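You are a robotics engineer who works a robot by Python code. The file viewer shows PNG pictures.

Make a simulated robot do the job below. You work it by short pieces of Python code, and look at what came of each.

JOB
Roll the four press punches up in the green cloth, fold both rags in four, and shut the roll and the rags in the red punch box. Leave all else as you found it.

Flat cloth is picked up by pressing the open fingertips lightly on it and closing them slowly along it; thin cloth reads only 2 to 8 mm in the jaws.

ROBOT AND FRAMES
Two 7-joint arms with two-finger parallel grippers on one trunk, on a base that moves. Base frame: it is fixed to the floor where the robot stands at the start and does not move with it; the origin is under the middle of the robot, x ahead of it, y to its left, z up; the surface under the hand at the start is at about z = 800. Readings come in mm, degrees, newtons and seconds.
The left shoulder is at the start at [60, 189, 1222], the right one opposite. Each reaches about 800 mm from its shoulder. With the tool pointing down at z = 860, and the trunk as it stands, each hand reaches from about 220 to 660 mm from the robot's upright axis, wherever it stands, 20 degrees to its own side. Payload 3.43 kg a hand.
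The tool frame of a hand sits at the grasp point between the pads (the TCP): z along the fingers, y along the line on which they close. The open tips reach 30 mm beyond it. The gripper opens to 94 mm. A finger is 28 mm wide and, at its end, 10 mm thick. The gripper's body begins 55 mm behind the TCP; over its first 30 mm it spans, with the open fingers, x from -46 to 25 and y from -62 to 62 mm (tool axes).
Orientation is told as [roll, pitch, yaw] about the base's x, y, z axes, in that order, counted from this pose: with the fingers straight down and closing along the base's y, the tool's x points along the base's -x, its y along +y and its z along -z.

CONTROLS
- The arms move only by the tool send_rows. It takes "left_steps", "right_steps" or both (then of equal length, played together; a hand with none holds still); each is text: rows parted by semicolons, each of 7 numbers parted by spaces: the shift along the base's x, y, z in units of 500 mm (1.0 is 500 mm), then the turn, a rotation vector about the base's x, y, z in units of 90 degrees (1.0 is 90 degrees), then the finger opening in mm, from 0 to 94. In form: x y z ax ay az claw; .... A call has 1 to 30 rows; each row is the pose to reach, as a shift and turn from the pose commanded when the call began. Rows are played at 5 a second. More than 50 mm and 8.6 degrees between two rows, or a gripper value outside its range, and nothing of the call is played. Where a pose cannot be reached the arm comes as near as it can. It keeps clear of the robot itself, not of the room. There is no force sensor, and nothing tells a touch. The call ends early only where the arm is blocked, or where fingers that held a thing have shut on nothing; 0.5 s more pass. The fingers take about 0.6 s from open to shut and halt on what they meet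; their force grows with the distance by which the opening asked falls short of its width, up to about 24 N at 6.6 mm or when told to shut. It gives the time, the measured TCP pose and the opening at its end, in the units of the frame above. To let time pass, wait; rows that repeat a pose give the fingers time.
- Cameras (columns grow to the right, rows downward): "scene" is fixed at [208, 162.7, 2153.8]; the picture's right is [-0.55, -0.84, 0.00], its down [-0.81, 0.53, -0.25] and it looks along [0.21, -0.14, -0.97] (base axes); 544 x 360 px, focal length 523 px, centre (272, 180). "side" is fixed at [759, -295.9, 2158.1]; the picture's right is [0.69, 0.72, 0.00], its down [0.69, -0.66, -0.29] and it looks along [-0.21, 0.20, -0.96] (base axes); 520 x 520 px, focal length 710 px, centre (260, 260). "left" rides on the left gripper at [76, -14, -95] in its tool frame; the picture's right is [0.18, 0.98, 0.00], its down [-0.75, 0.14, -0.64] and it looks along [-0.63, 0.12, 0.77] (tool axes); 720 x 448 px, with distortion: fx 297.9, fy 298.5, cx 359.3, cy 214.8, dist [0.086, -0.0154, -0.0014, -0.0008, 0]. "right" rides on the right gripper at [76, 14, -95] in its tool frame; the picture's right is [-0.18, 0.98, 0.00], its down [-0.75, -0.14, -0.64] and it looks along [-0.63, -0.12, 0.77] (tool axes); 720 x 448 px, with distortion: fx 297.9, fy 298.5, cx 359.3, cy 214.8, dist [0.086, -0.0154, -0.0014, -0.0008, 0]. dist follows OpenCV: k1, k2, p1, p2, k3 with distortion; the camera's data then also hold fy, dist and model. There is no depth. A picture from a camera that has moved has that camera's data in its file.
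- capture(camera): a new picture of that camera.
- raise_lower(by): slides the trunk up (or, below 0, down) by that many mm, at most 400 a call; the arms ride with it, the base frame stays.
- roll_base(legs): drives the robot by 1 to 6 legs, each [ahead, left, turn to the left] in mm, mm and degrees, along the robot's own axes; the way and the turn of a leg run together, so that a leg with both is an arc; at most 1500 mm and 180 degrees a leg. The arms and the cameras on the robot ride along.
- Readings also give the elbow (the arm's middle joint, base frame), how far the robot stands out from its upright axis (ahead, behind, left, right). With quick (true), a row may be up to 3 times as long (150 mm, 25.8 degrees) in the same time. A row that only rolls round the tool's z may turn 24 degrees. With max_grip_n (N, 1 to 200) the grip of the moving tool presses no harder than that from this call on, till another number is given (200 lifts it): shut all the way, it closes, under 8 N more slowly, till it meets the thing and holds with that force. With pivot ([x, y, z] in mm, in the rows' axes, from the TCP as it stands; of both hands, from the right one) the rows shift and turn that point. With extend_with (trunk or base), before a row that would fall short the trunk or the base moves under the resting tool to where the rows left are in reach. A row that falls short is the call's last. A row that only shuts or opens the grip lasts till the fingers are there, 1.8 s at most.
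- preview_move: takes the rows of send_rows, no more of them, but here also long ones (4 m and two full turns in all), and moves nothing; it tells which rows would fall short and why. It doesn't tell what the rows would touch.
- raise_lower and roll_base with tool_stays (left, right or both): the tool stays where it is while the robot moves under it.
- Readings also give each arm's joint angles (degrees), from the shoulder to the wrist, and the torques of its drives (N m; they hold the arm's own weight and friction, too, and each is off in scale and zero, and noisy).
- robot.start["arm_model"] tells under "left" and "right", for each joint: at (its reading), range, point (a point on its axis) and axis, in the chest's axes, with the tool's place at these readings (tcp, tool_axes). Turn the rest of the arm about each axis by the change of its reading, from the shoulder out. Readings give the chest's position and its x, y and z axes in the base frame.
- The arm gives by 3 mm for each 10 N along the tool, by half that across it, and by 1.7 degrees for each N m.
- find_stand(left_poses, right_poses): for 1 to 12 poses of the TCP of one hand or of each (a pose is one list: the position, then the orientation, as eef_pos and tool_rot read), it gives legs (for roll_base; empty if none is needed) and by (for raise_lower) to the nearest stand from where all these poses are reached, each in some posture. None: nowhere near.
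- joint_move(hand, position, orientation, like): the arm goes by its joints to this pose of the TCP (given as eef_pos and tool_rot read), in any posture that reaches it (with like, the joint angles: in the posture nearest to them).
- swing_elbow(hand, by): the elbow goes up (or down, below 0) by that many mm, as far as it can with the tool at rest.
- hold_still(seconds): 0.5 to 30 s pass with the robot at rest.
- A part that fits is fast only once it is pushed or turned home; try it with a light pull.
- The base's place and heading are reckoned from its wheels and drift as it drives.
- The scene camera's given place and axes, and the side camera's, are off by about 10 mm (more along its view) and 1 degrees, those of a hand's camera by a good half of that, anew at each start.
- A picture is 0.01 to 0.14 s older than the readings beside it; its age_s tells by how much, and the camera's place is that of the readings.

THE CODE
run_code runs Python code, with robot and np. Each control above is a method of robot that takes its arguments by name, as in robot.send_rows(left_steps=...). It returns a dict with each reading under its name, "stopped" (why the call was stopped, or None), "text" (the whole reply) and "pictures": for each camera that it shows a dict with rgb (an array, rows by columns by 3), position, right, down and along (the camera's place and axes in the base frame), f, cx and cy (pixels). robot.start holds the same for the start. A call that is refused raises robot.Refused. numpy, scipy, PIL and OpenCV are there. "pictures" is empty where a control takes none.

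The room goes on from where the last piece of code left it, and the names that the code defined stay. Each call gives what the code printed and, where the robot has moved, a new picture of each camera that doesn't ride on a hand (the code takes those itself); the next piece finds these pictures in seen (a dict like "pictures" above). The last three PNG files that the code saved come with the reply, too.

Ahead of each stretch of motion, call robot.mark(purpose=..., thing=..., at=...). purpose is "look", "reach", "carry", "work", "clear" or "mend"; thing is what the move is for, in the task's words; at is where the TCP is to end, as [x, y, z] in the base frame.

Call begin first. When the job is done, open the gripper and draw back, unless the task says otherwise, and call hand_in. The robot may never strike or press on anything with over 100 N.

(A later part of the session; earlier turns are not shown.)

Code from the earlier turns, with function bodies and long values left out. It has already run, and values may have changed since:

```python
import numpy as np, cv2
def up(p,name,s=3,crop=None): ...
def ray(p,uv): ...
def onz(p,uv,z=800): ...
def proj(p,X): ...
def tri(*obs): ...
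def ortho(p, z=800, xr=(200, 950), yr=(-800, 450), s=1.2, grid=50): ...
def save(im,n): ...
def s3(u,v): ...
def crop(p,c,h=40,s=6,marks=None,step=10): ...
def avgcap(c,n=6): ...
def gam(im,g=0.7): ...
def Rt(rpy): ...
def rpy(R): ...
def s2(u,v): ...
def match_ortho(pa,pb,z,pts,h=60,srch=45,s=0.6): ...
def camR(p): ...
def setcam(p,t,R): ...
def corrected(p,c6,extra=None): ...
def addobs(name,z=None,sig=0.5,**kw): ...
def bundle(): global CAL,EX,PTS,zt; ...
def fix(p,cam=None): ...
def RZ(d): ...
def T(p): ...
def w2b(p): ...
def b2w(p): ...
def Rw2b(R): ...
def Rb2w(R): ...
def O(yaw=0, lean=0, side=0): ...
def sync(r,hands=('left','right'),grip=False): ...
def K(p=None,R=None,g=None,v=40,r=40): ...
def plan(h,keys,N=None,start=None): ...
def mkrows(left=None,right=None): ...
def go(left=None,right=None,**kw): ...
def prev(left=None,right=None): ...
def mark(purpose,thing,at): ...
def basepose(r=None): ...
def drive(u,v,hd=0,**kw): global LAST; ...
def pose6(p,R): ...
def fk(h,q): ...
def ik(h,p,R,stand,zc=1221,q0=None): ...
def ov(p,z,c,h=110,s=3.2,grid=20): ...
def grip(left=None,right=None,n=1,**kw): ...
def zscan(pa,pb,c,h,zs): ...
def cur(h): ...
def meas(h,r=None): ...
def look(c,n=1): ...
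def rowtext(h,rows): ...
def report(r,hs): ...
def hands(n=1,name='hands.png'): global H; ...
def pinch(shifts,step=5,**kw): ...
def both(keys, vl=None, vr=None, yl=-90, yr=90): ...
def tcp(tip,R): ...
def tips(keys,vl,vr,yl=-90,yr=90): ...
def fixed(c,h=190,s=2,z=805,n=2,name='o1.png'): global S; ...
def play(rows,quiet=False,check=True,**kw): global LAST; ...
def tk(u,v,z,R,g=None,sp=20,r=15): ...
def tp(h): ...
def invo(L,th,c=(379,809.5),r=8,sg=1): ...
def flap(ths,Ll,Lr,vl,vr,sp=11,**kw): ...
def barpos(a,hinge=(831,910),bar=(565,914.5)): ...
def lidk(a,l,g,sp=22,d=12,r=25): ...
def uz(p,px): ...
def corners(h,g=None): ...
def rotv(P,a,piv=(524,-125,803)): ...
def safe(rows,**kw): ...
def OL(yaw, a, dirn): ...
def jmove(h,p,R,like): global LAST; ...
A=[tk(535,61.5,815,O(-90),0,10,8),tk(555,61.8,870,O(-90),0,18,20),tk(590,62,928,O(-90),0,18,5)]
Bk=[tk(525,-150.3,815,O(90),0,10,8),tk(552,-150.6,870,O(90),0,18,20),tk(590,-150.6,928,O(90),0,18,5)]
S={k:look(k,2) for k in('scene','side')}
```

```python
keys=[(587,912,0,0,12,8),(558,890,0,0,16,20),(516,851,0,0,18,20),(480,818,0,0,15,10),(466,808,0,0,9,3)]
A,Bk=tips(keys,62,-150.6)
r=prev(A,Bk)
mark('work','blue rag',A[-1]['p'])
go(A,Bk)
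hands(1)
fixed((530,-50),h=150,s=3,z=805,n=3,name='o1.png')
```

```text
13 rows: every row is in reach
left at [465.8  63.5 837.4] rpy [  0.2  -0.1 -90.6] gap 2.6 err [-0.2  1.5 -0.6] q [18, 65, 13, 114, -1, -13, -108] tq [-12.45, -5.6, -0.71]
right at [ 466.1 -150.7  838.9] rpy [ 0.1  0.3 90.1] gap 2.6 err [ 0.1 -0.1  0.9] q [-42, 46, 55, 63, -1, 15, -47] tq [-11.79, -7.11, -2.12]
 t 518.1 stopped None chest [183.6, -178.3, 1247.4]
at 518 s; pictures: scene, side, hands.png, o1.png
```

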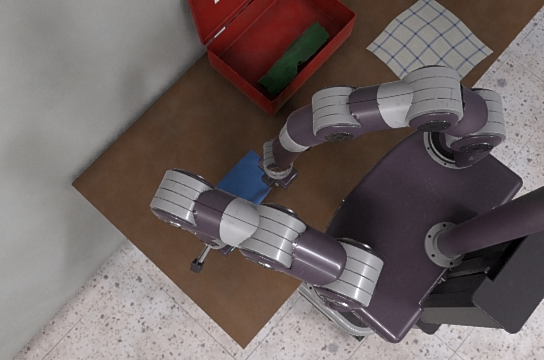

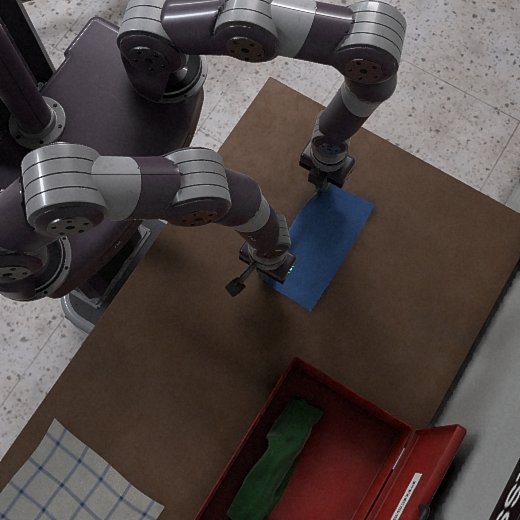

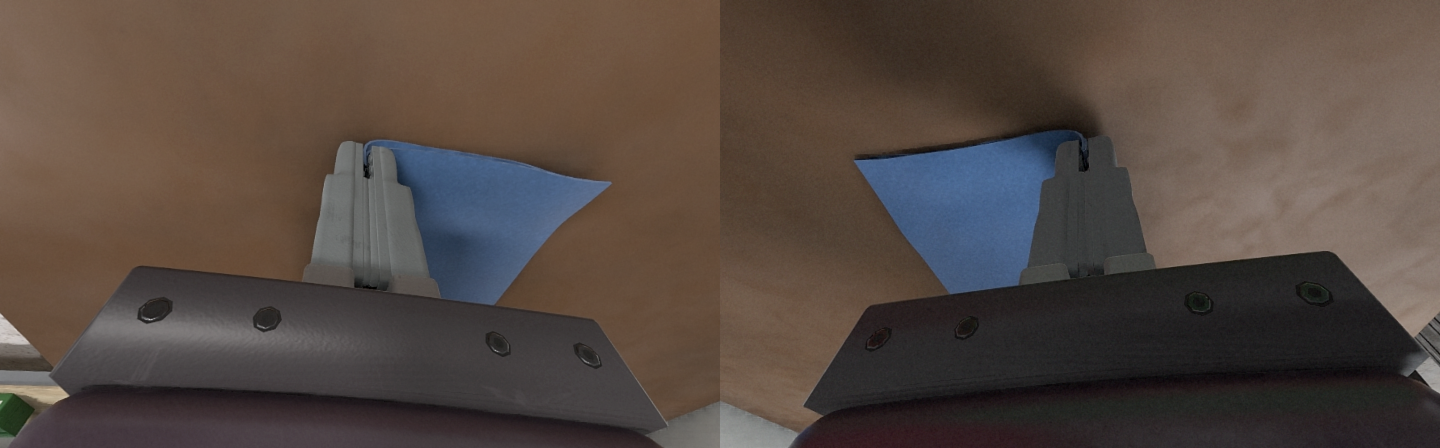

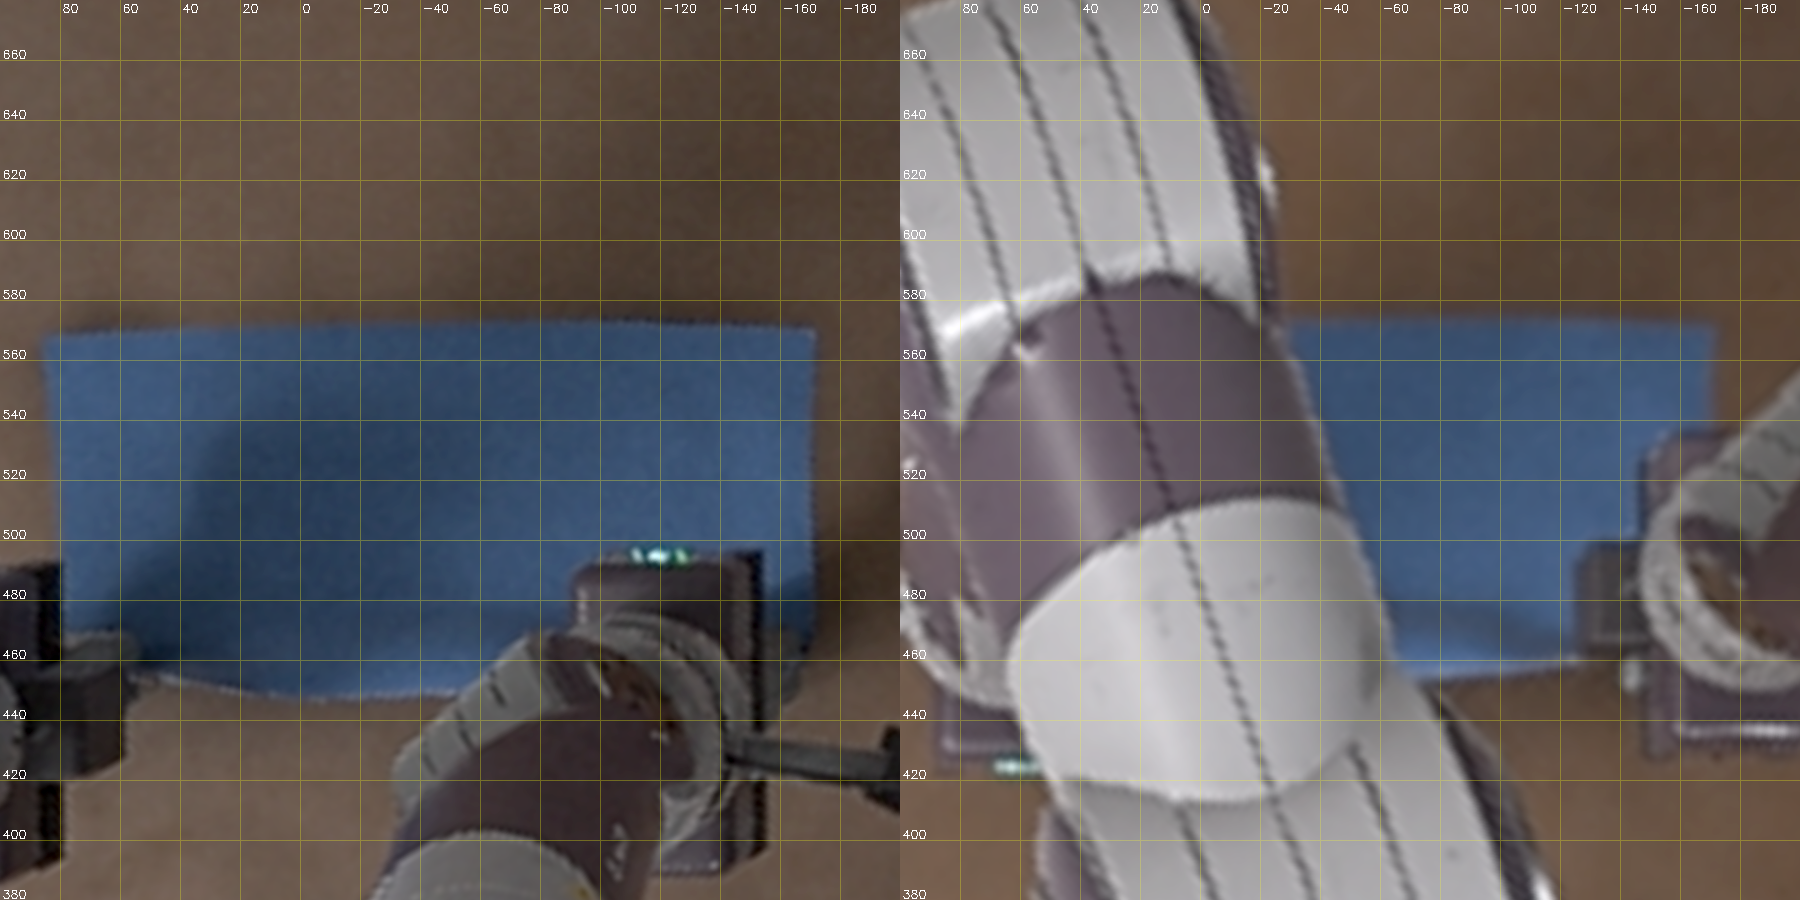

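```python
mark('clear','blue rag',(470,-140,885))
keys=[(465.5,808.5,0,12,3,0),(462,809,0,22,4,0),(442,811,0,26,9,6),(445,835,0,34,14,12),(480,858,0,50,16,5)]
A,Bk=tips(keys,62,-150.6)
A[-1]=K((500,95,895),O(-90),50,16,5);Bk[-1]=K((500,-150,885),O(90),50,16,5)
r=prev(A,Bk);go(A,Bk)
hands(3)
save(np.hstack([gam(crop(H['left'],(400,140),(170,100),2.7),.75),gam(crop(H['right'],(320,140),(170,100),2.7),.75)]),'c.png')
fixed((530,-50),h=150,s=3,z=805,n=3,name='o1.png')
```

```text
11 rows: every row is in reach
left at [499.3  96.6 894.5] rpy [  0.1  -0.  -90.6] gap 48.6 err [-0.7  1.6 -0.5] q [22, 57, 9, 115, 1, -1, -113] tq [-12.93, -7.11, -1.75]
right at [ 500.4 -150.2  885.5] rpy [ 0.1  0.4 90.1] gap 48.6 err [ 0.4 -0.2  0.5] q [-39, 41, 52, 66, -1, 22, -50] tq [-12.71, -8.02, -3.22]
 t 525.6 stopped None chest [183.7, -178.1, 1247.4]
at 526 s; pictures: scene, side, hands.png, c.png, o1.png
```

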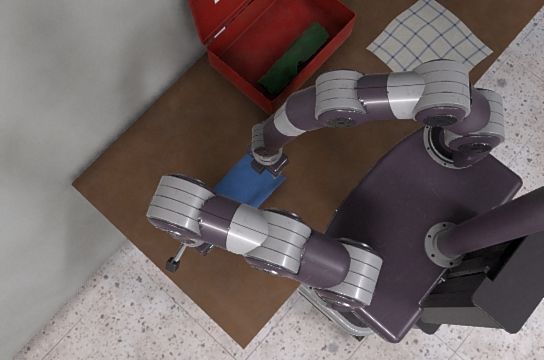

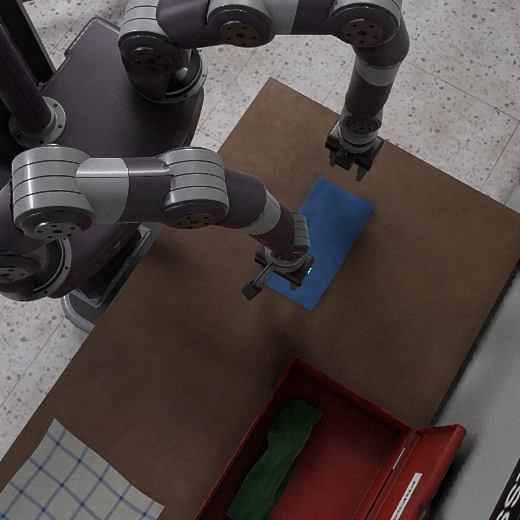

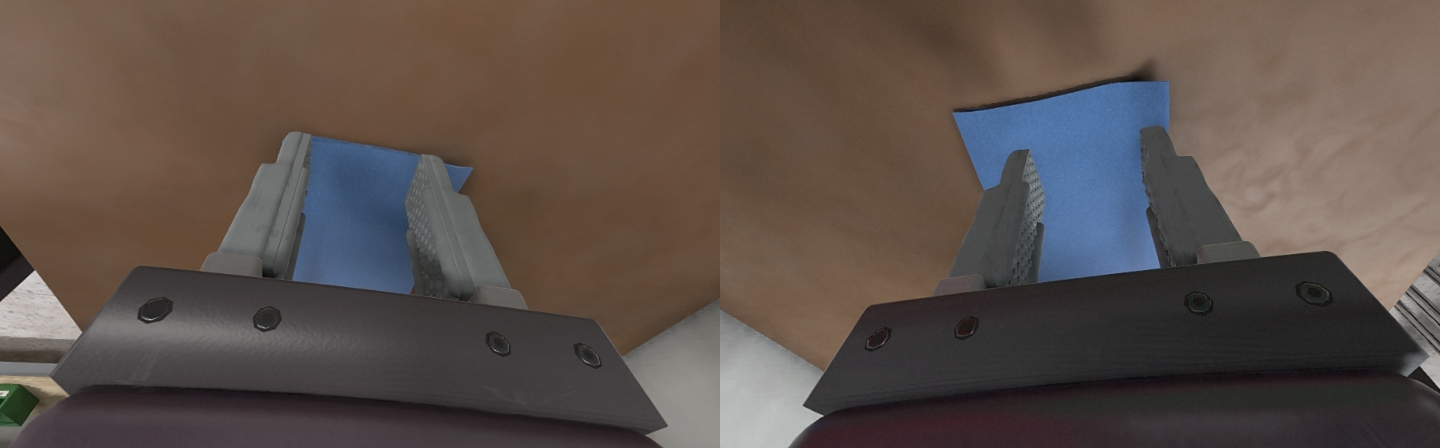

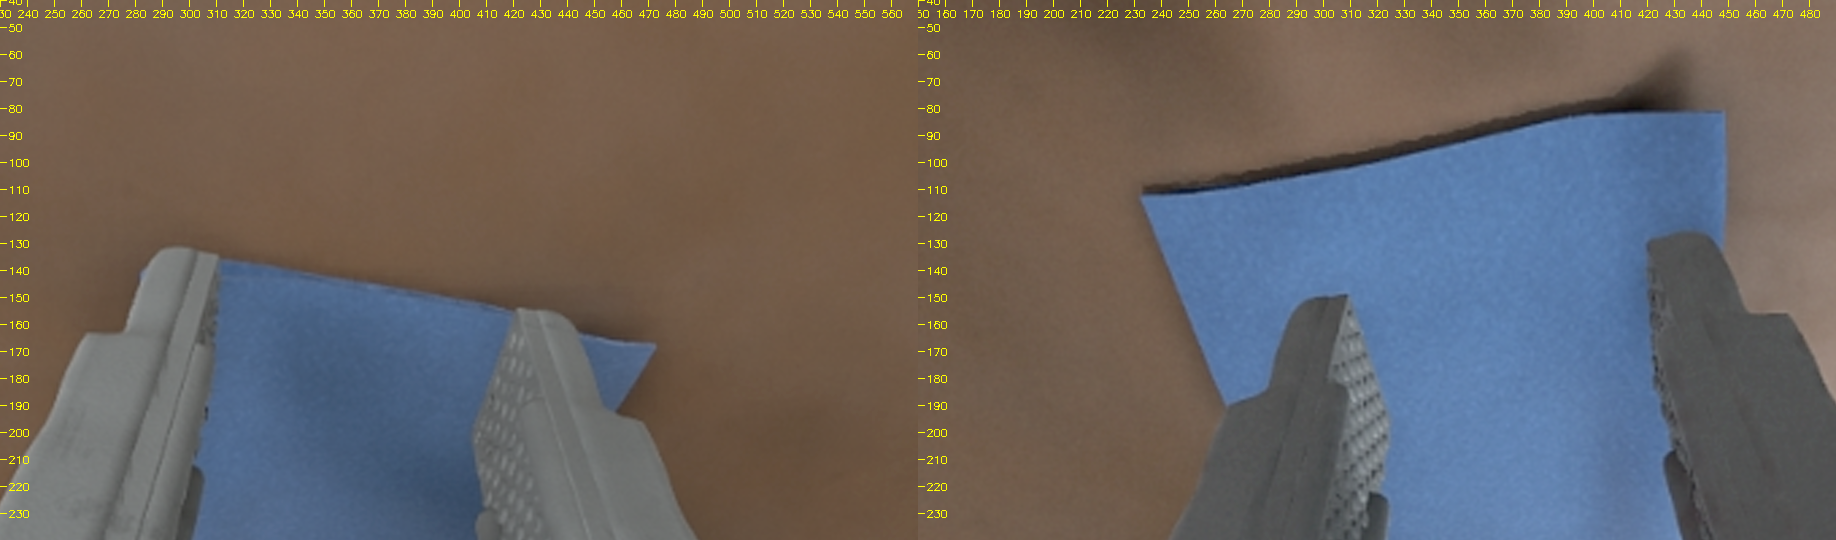

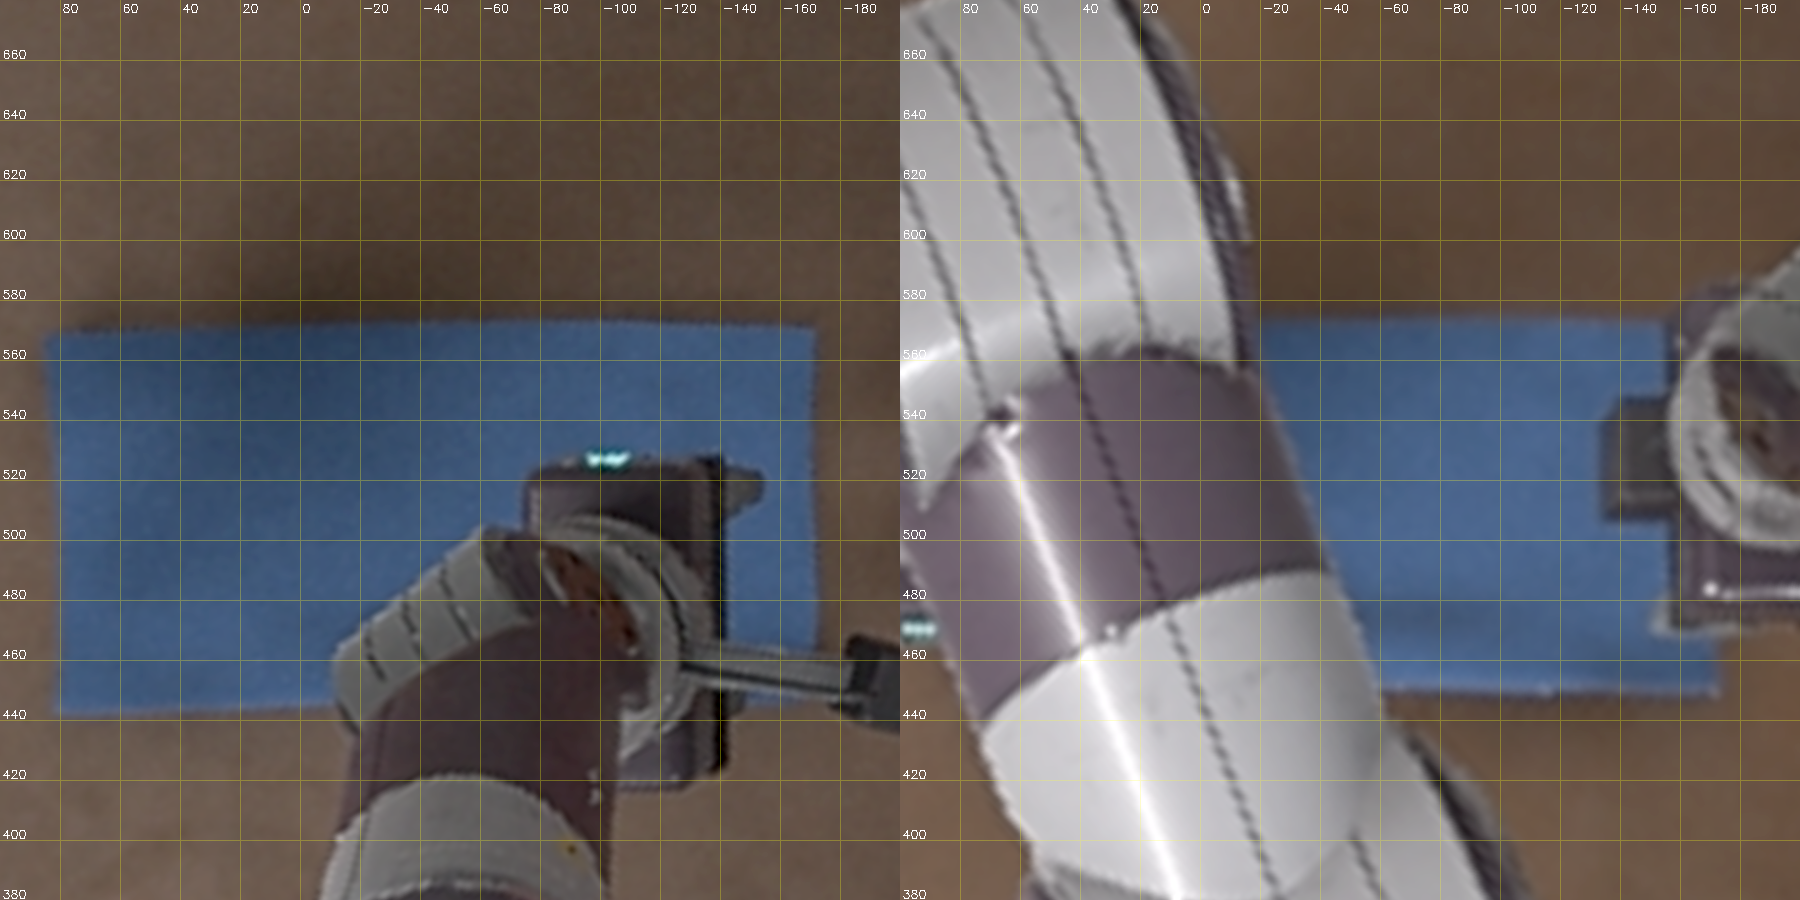

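```python
mark('reach','blue rag',(515.5,-44.5,831))
Bk=[K((514,-52,872),O(5),56,14,15),K((515.5,-44.5,856),O(0),56,10,3)]
r=prev(None,Bk);go(None,Bk)
hands(2)
a=ortho(H['right'],804,(430,610),(-200,110),4,20)
save(gam(a,.8),'c.png')
```

```text
14 rows: every row is in reach
right at [515.9 -44.4 856.6] rpy [-0.2  0.  -0.2] gap 54.7 err [0.4 0.1 0.6] q [-48, 63, 36, 46, 0, 35, 48] tq [-15.58, -8.73, -3.77]
 t 529.0 stopped None chest [183.6, -177.8, 1247.4]
at 529 s; pictures: scene, side, hands.png, c.png
```

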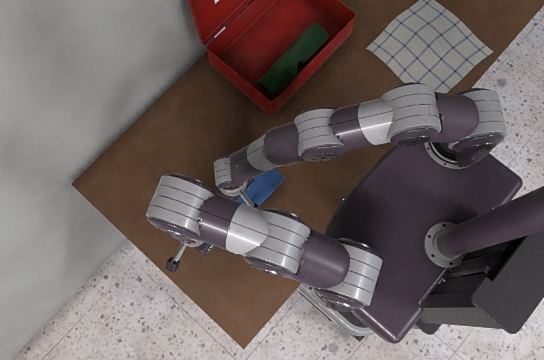

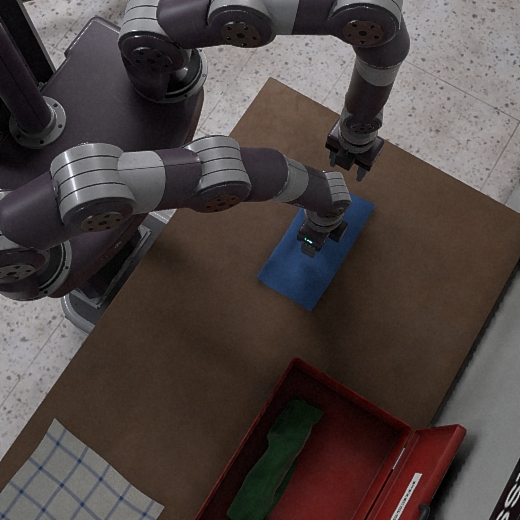

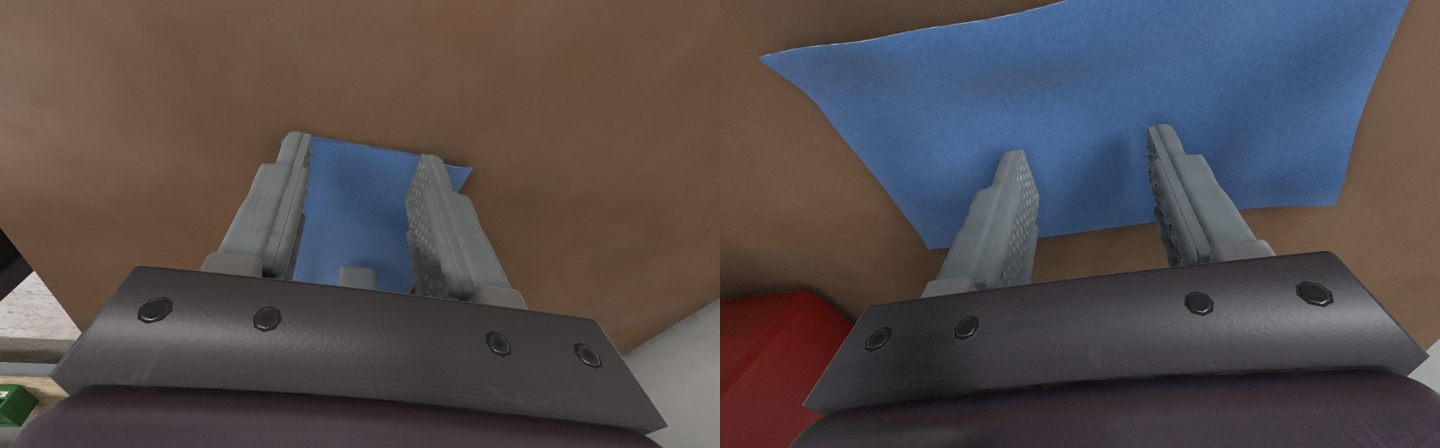

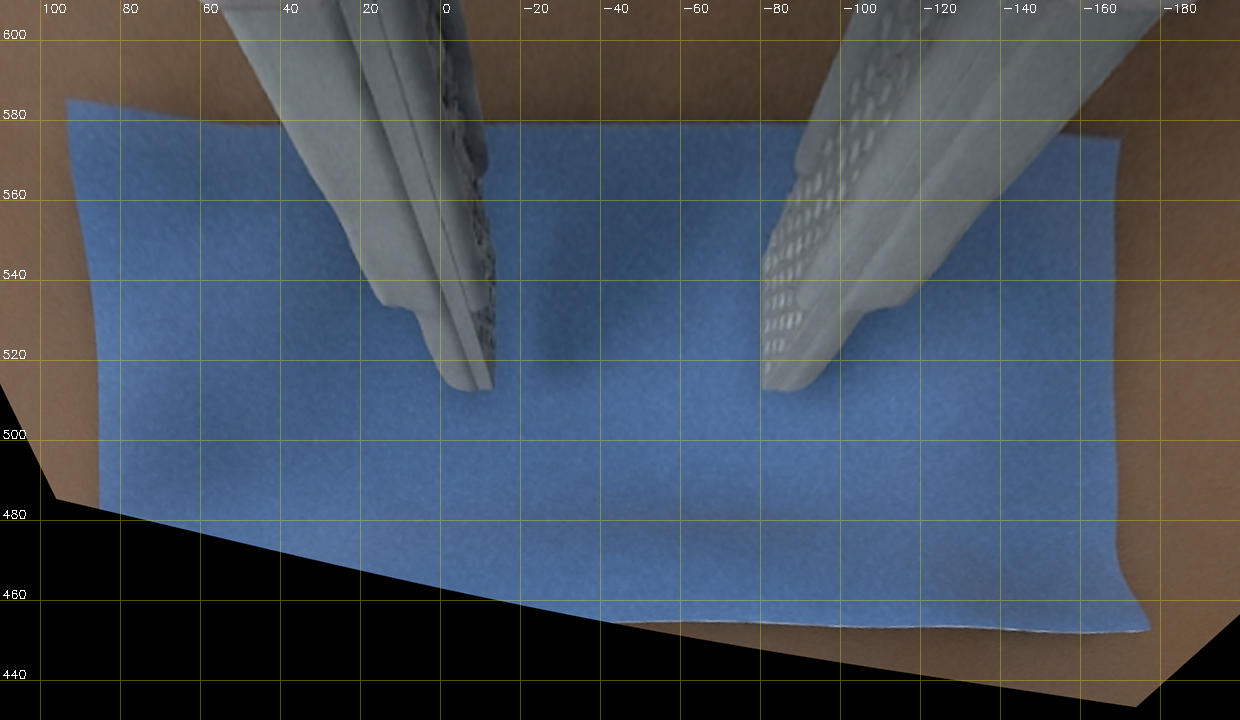

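```python
go(None,[K((516,-42,840),O(0),56,9,3),K((516,-42,830.5),O(0),56,5,3)])
pinch({'right':(0.3,0,0)},step=7)
hands(2)
fixed((530,-50),h=150,s=3,z=805,n=3,name='o1.png')
```

```text
right at [516.3 -42.  832.1] rpy [-0.2  0.  -0. ] gap 54.4 err [ 0.3 -0.   1.6] q [-48, 69, 34, 42, 0, 35, 48] tq [-14.24, -7.86, -3.34]
 t 530.1 stopped None chest [183.5, -177.8, 1247.4]
right at [516.6 -41.6 832. ] rpy [-0.2  0.2 -0.1] gap 2.2 err [0.3 0.4 1.5] q [-48, 70, 34, 42, 0, 35, 48] tq [-14.18, -8.01, -3.36]
 t 533.7 stopped None chest [183.4, -177.9, 1247.4]
at 534 s; pictures: scene, side, hands.png, o1.png
```

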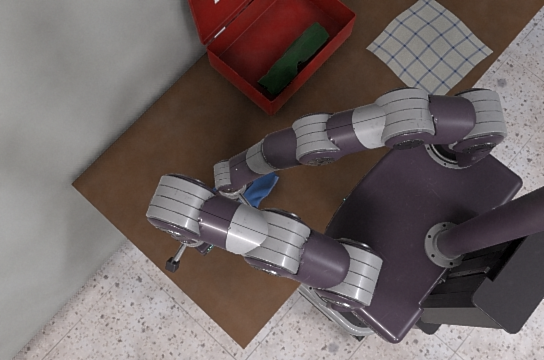

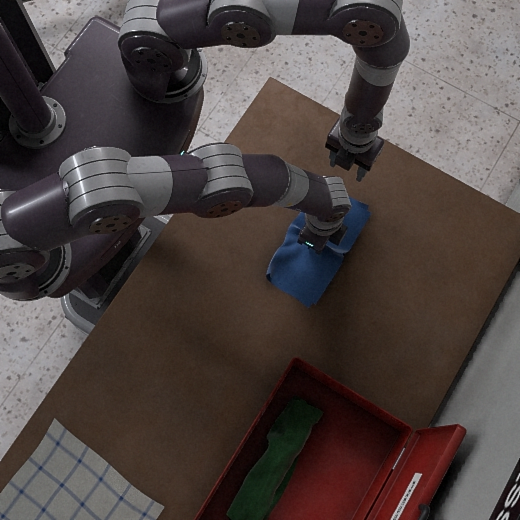

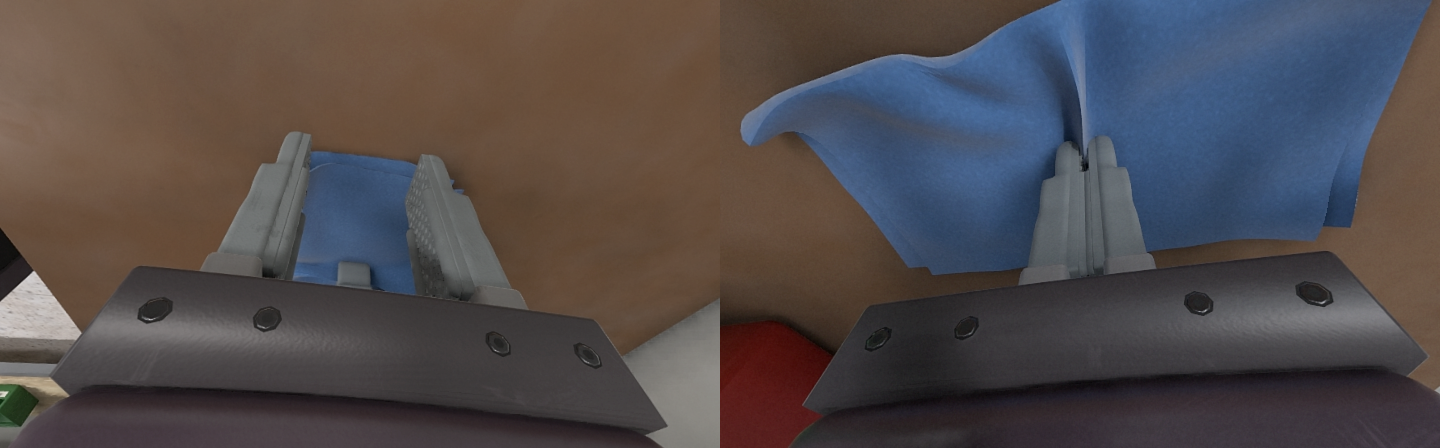

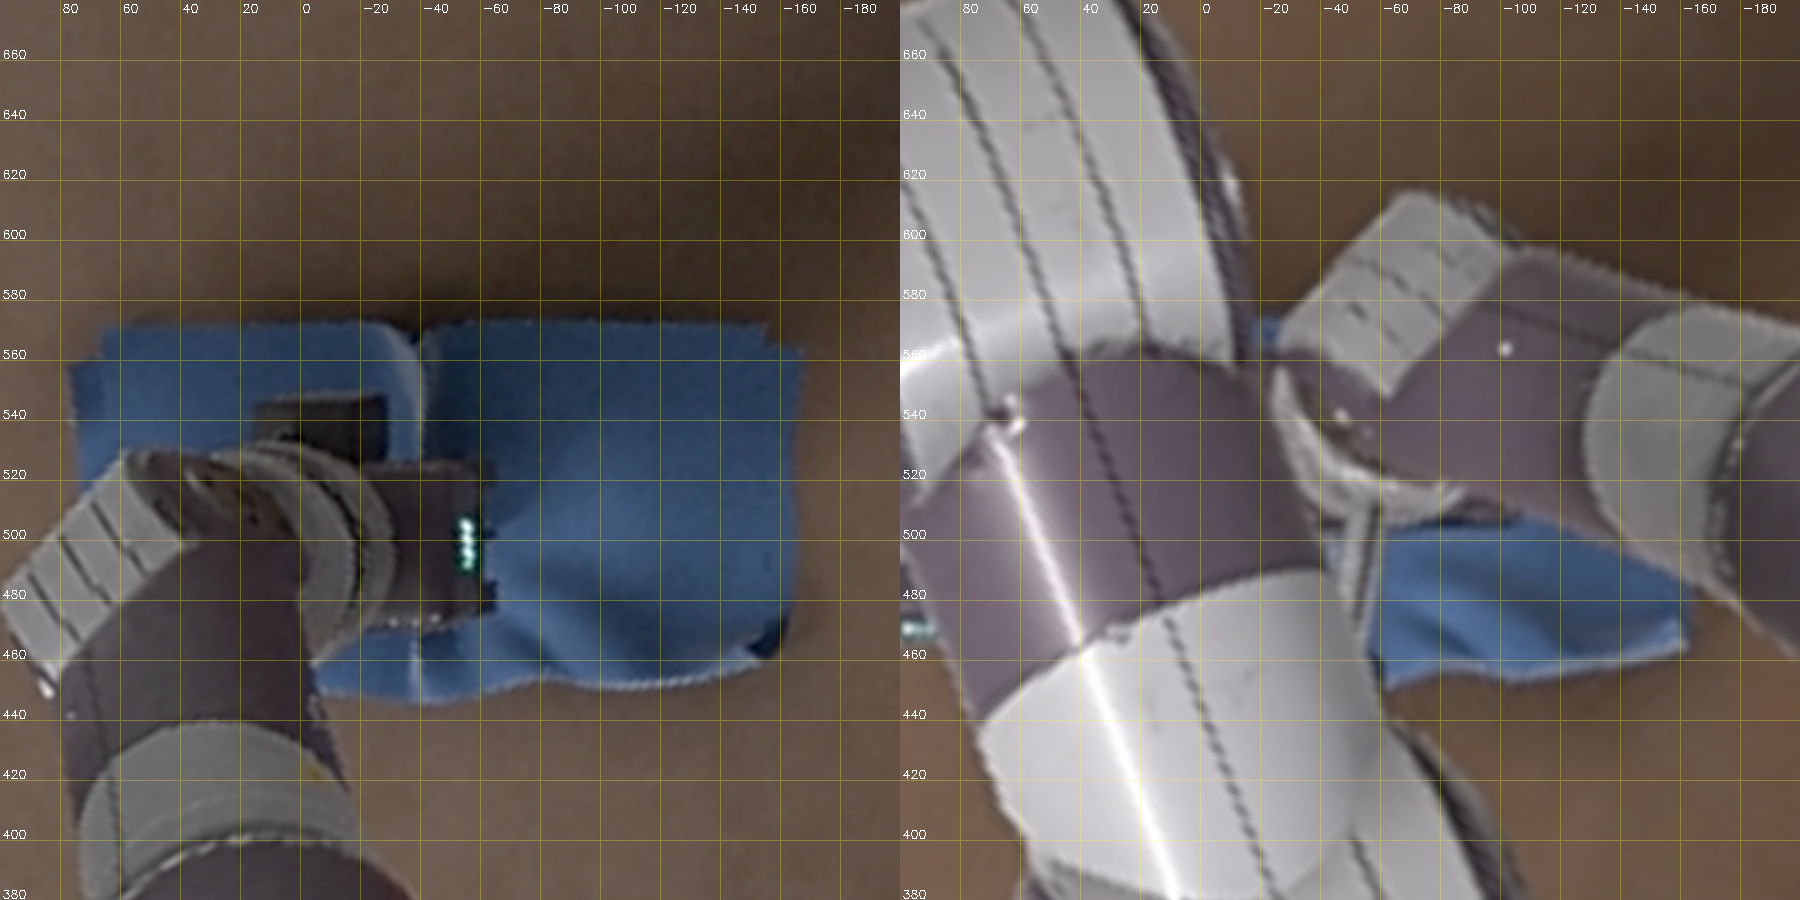

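```python
mark('mend','blue rag',(516,-42,831))
p,R_,_=cur('right')
safe({'right':[(p+[0.03*i,0,0],R_,g) for i,g in enumerate([8,16,26,36,46,54,56])]})
mark('reach','blue rag',(516,-150,865))
A=[K((520,200,930),O(-90),50,20,5)]
Bk=[K((516,-42,845),O(0),56,9,5),K((516,-120,868),O(0),46,20,15),K((516,-150,865),O(0),44,14,3)]
r=prev(A,Bk);go(A,Bk)
hands(2)
a=ortho(H['right'],804,(430,610),(-220,110),4,20)
save(gam(a,.8),'c.png')
fixed((530,-50),h=150,s=3,z=805,n=3,name='o1.png')
```

```text
right at [516.9 -41.7 832. ] rpy [-0.2  0.2  0. ] gap 56.0 err [0.4 0.3 1.5] q [-48, 70, 34, 42, 0, 36, 48] tq [-14.02, -8.22, -3.92]
 t 537.2 stopped None chest [183.4, -178.0, 1247.4]
9 rows: every row is in reach
left at [520.1 201.2 929.1] rpy [  0.1  -0.  -90.6] gap 48.6 err [ 0.1  1.2 -0.9] q [35, 57, 2, 106, 0, 15, -126] tq [-13.58, -7.91, -3.22]
right at [ 516.2 -150.4  865.8] rpy [0.1 0.3 0. ] gap 43.2 err [ 0.2 -0.4  0.8] q [-38, 47, 48, 62, 1, 22, 37] tq [-13.02, -8.32, -3.13]
 t 539.6 stopped None chest [183.5, -177.7, 1247.4]
at 540 s; pictures: scene, side, hands.png, c.png, o1.png
```

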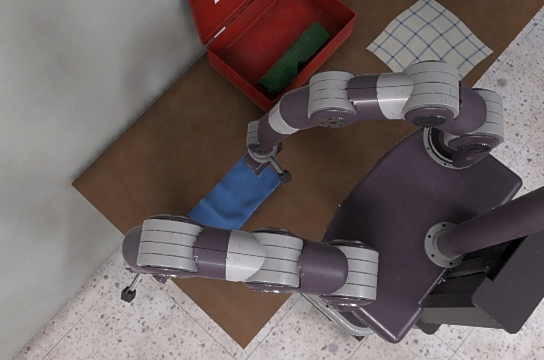

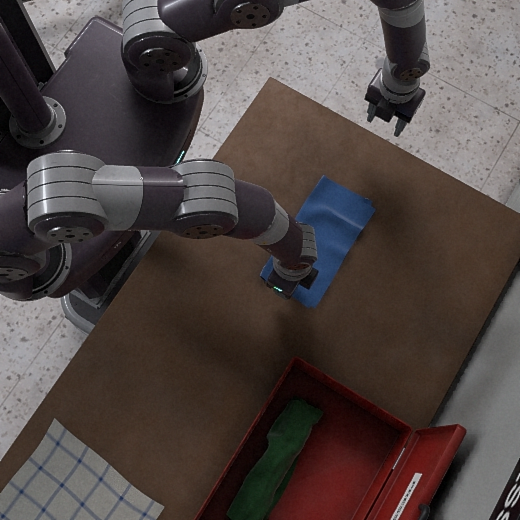

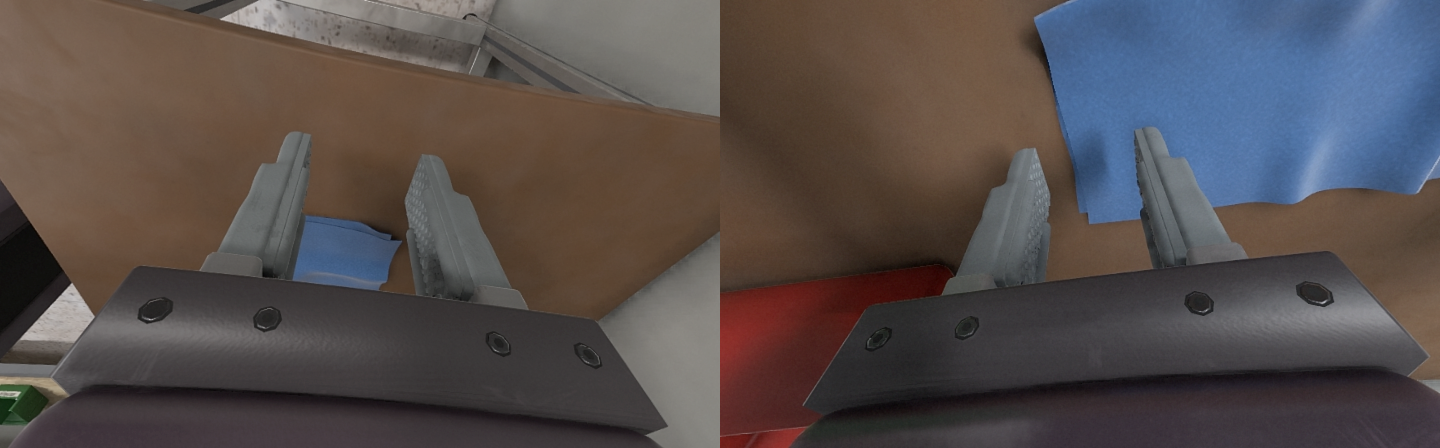

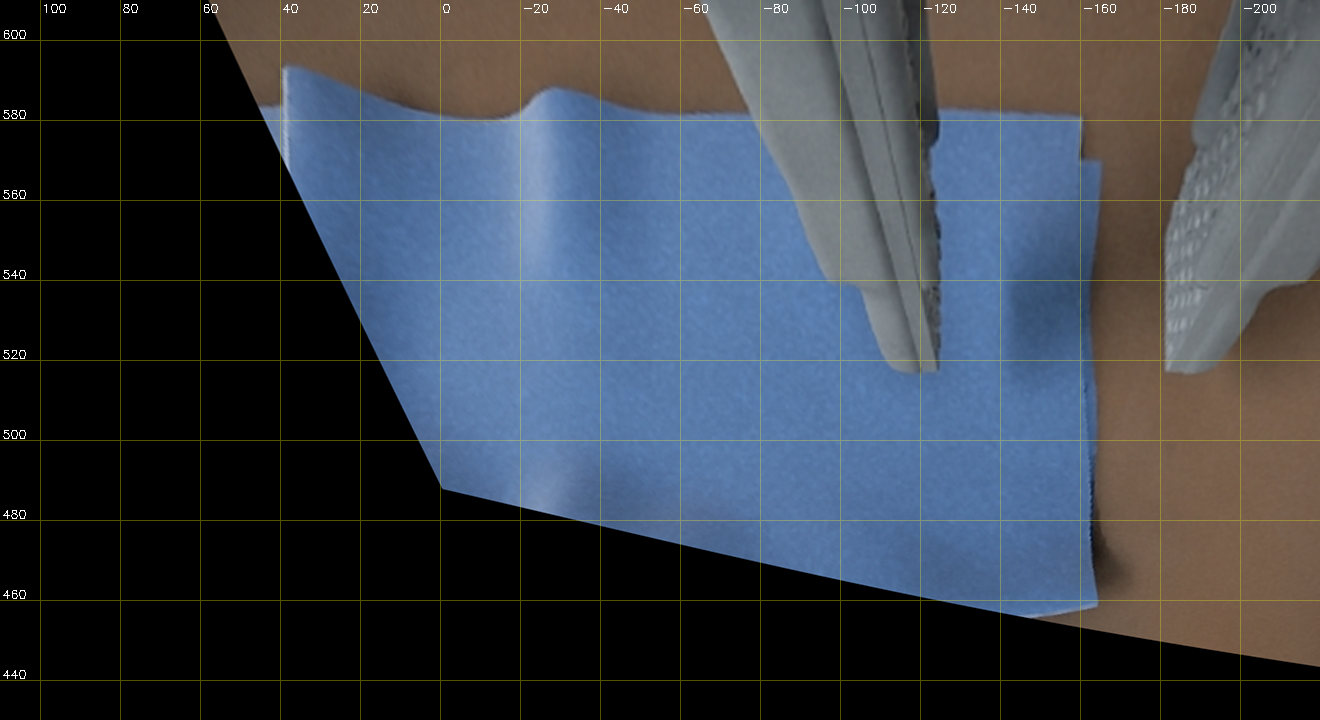

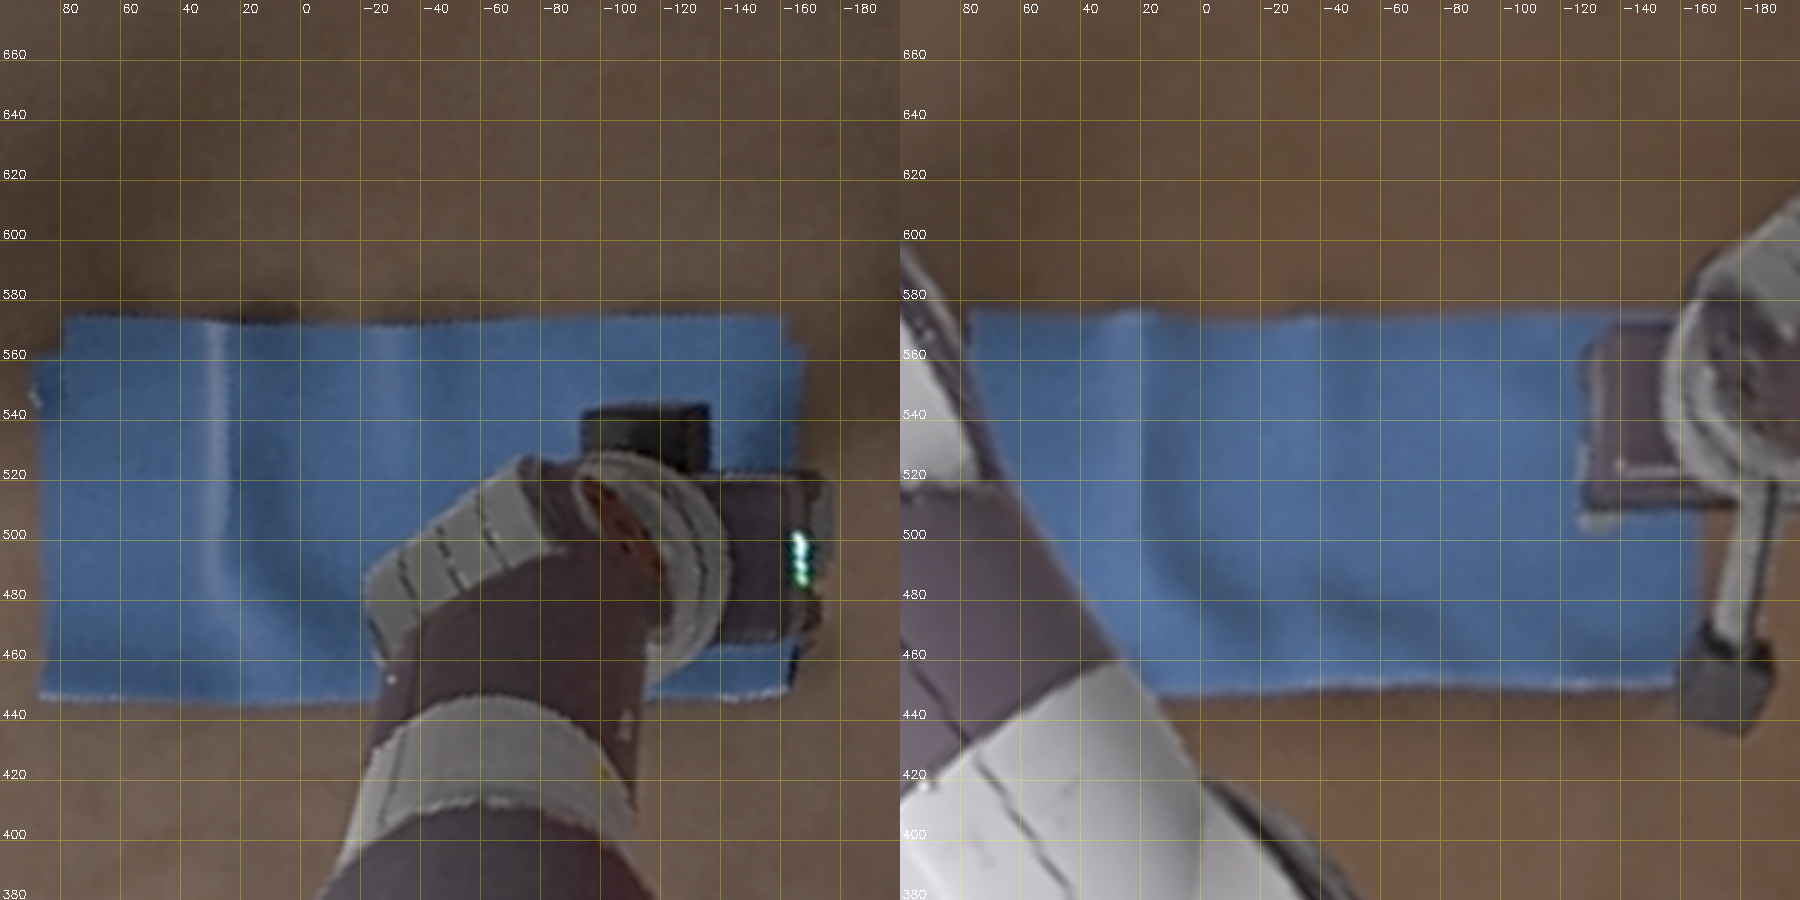

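```python
RJ=O(0,0,1.0)
mark('reach','blue rag',(516,-146.5,830))
go(None,[K((516,-147,842),RJ,42,10,3),K((516,-147,829.8),RJ,42,5,3)])
h0=look('right')
pinch({'right':(0,18,0)},step=5)
hands(2)
save(np.hstack([gam(crop(x,(370,150),(130,130),3.2),.75) for x in(h0,H['right'])]),'c.png')
```

```text
right at [ 516.3 -146.4  831.7] rpy [0.8 0.3 0. ] gap 43.2 err [0.3 0.6 1.9] q [-38, 55, 47, 57, 2, 20, 35] tq [-11.72, -6.06, -1.75]
 t 541.1 stopped None chest [183.2, -178.0, 1247.5]
right at [ 516.6 -129.4  831.7] rpy [ 1.   0.3 -0.2] gap 7.0 err [ 0.6 -0.4  1.9] q [-39, 56, 46, 55, 2, 22, 37] tq [-11.94, -7.03, -3.23]
 t 543.2 stopped None chest [183.0, -178.1, 1247.4]
at 543 s; pictures: scene, side, hands.png, c.png
```

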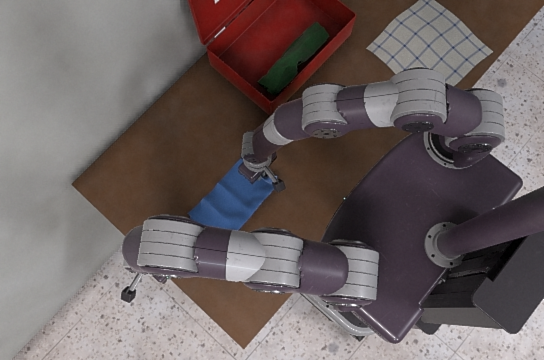

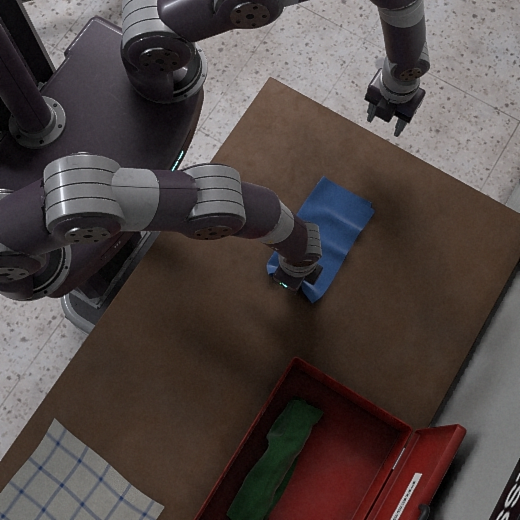

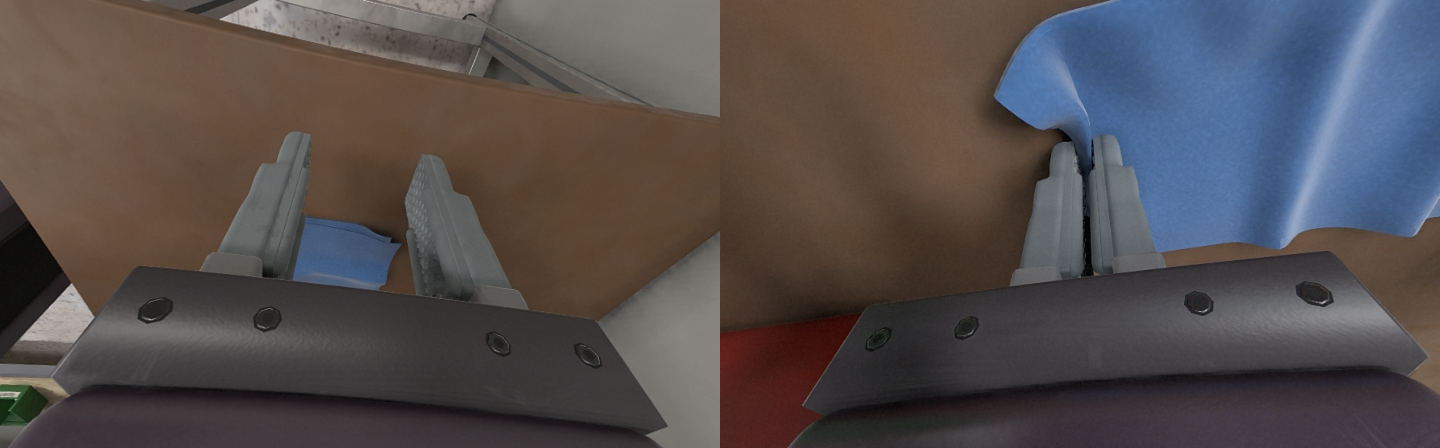

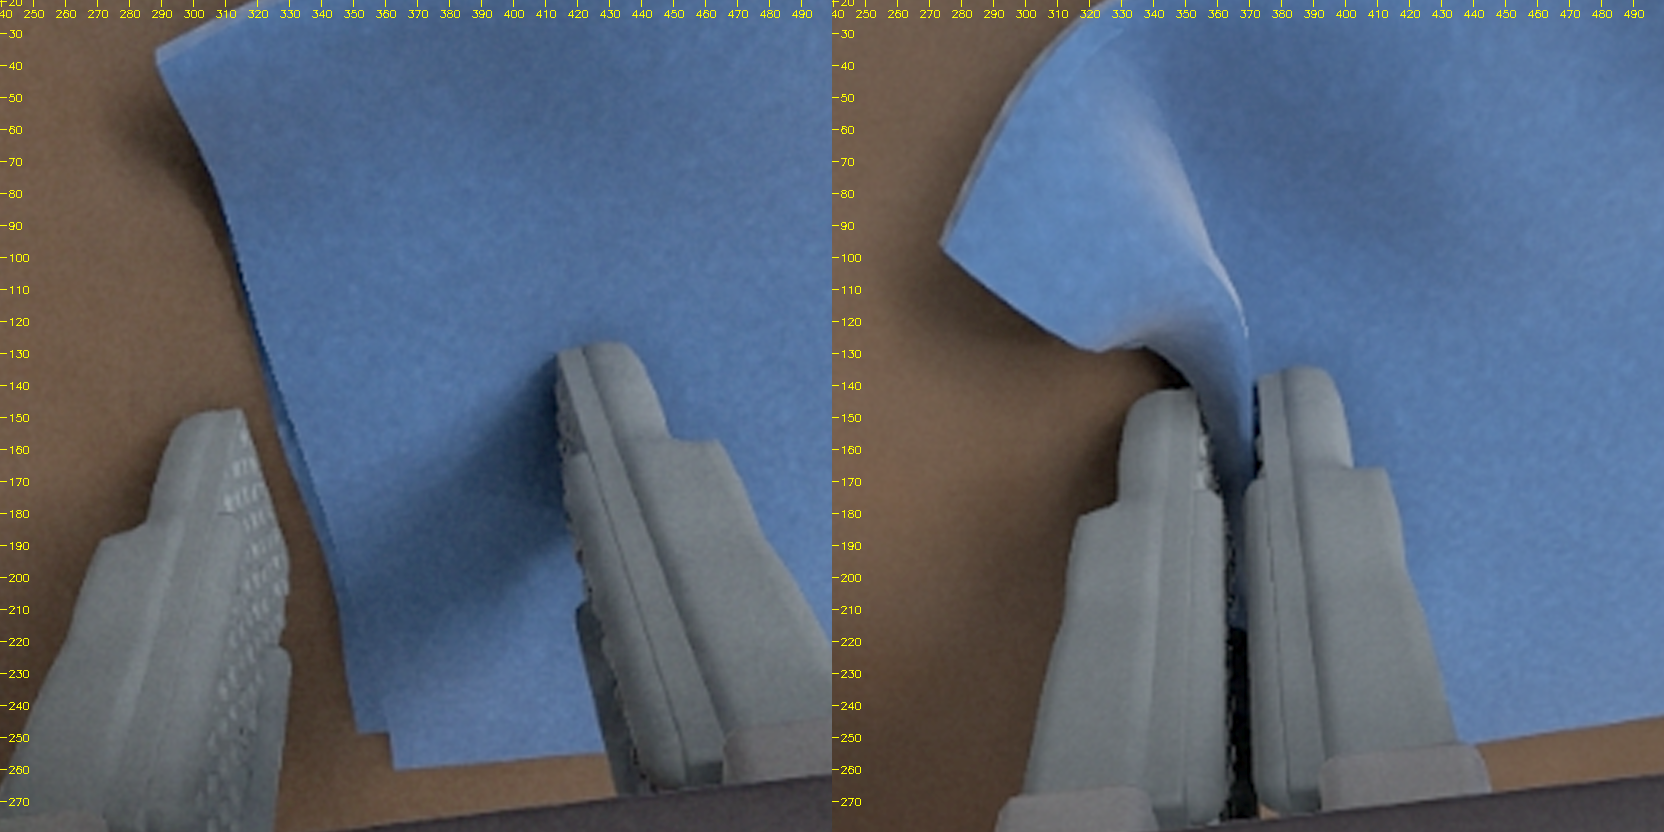

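```python
mark('work','blue rag',tcp((516,44,811),O(0,0,8)))
Bk=[tk(516,-124,812,RJ,0,9,6),tk(516,-108,840,O(0,0,1),0,15,15),tk(516,-72,872,O(0,0,2),0,16,3)]
go(None,Bk)
hands(1)
fixed((530,-50),h=150,s=3,z=815,n=2,name='o1.png')
```

```text
right at [516.2 -72.7 902.6] rpy [ 1.6  0.3 -0.1] gap 7.0 err [0.2 0.4 0.6] q [-45, 49, 41, 57, 3, 31, 43] tq [-14.03, -9.02, -3.93]
 t 545.3 stopped None chest [183.5, -177.5, 1247.4]
at 545 s; pictures: scene, side, hands.png, o1.png
```

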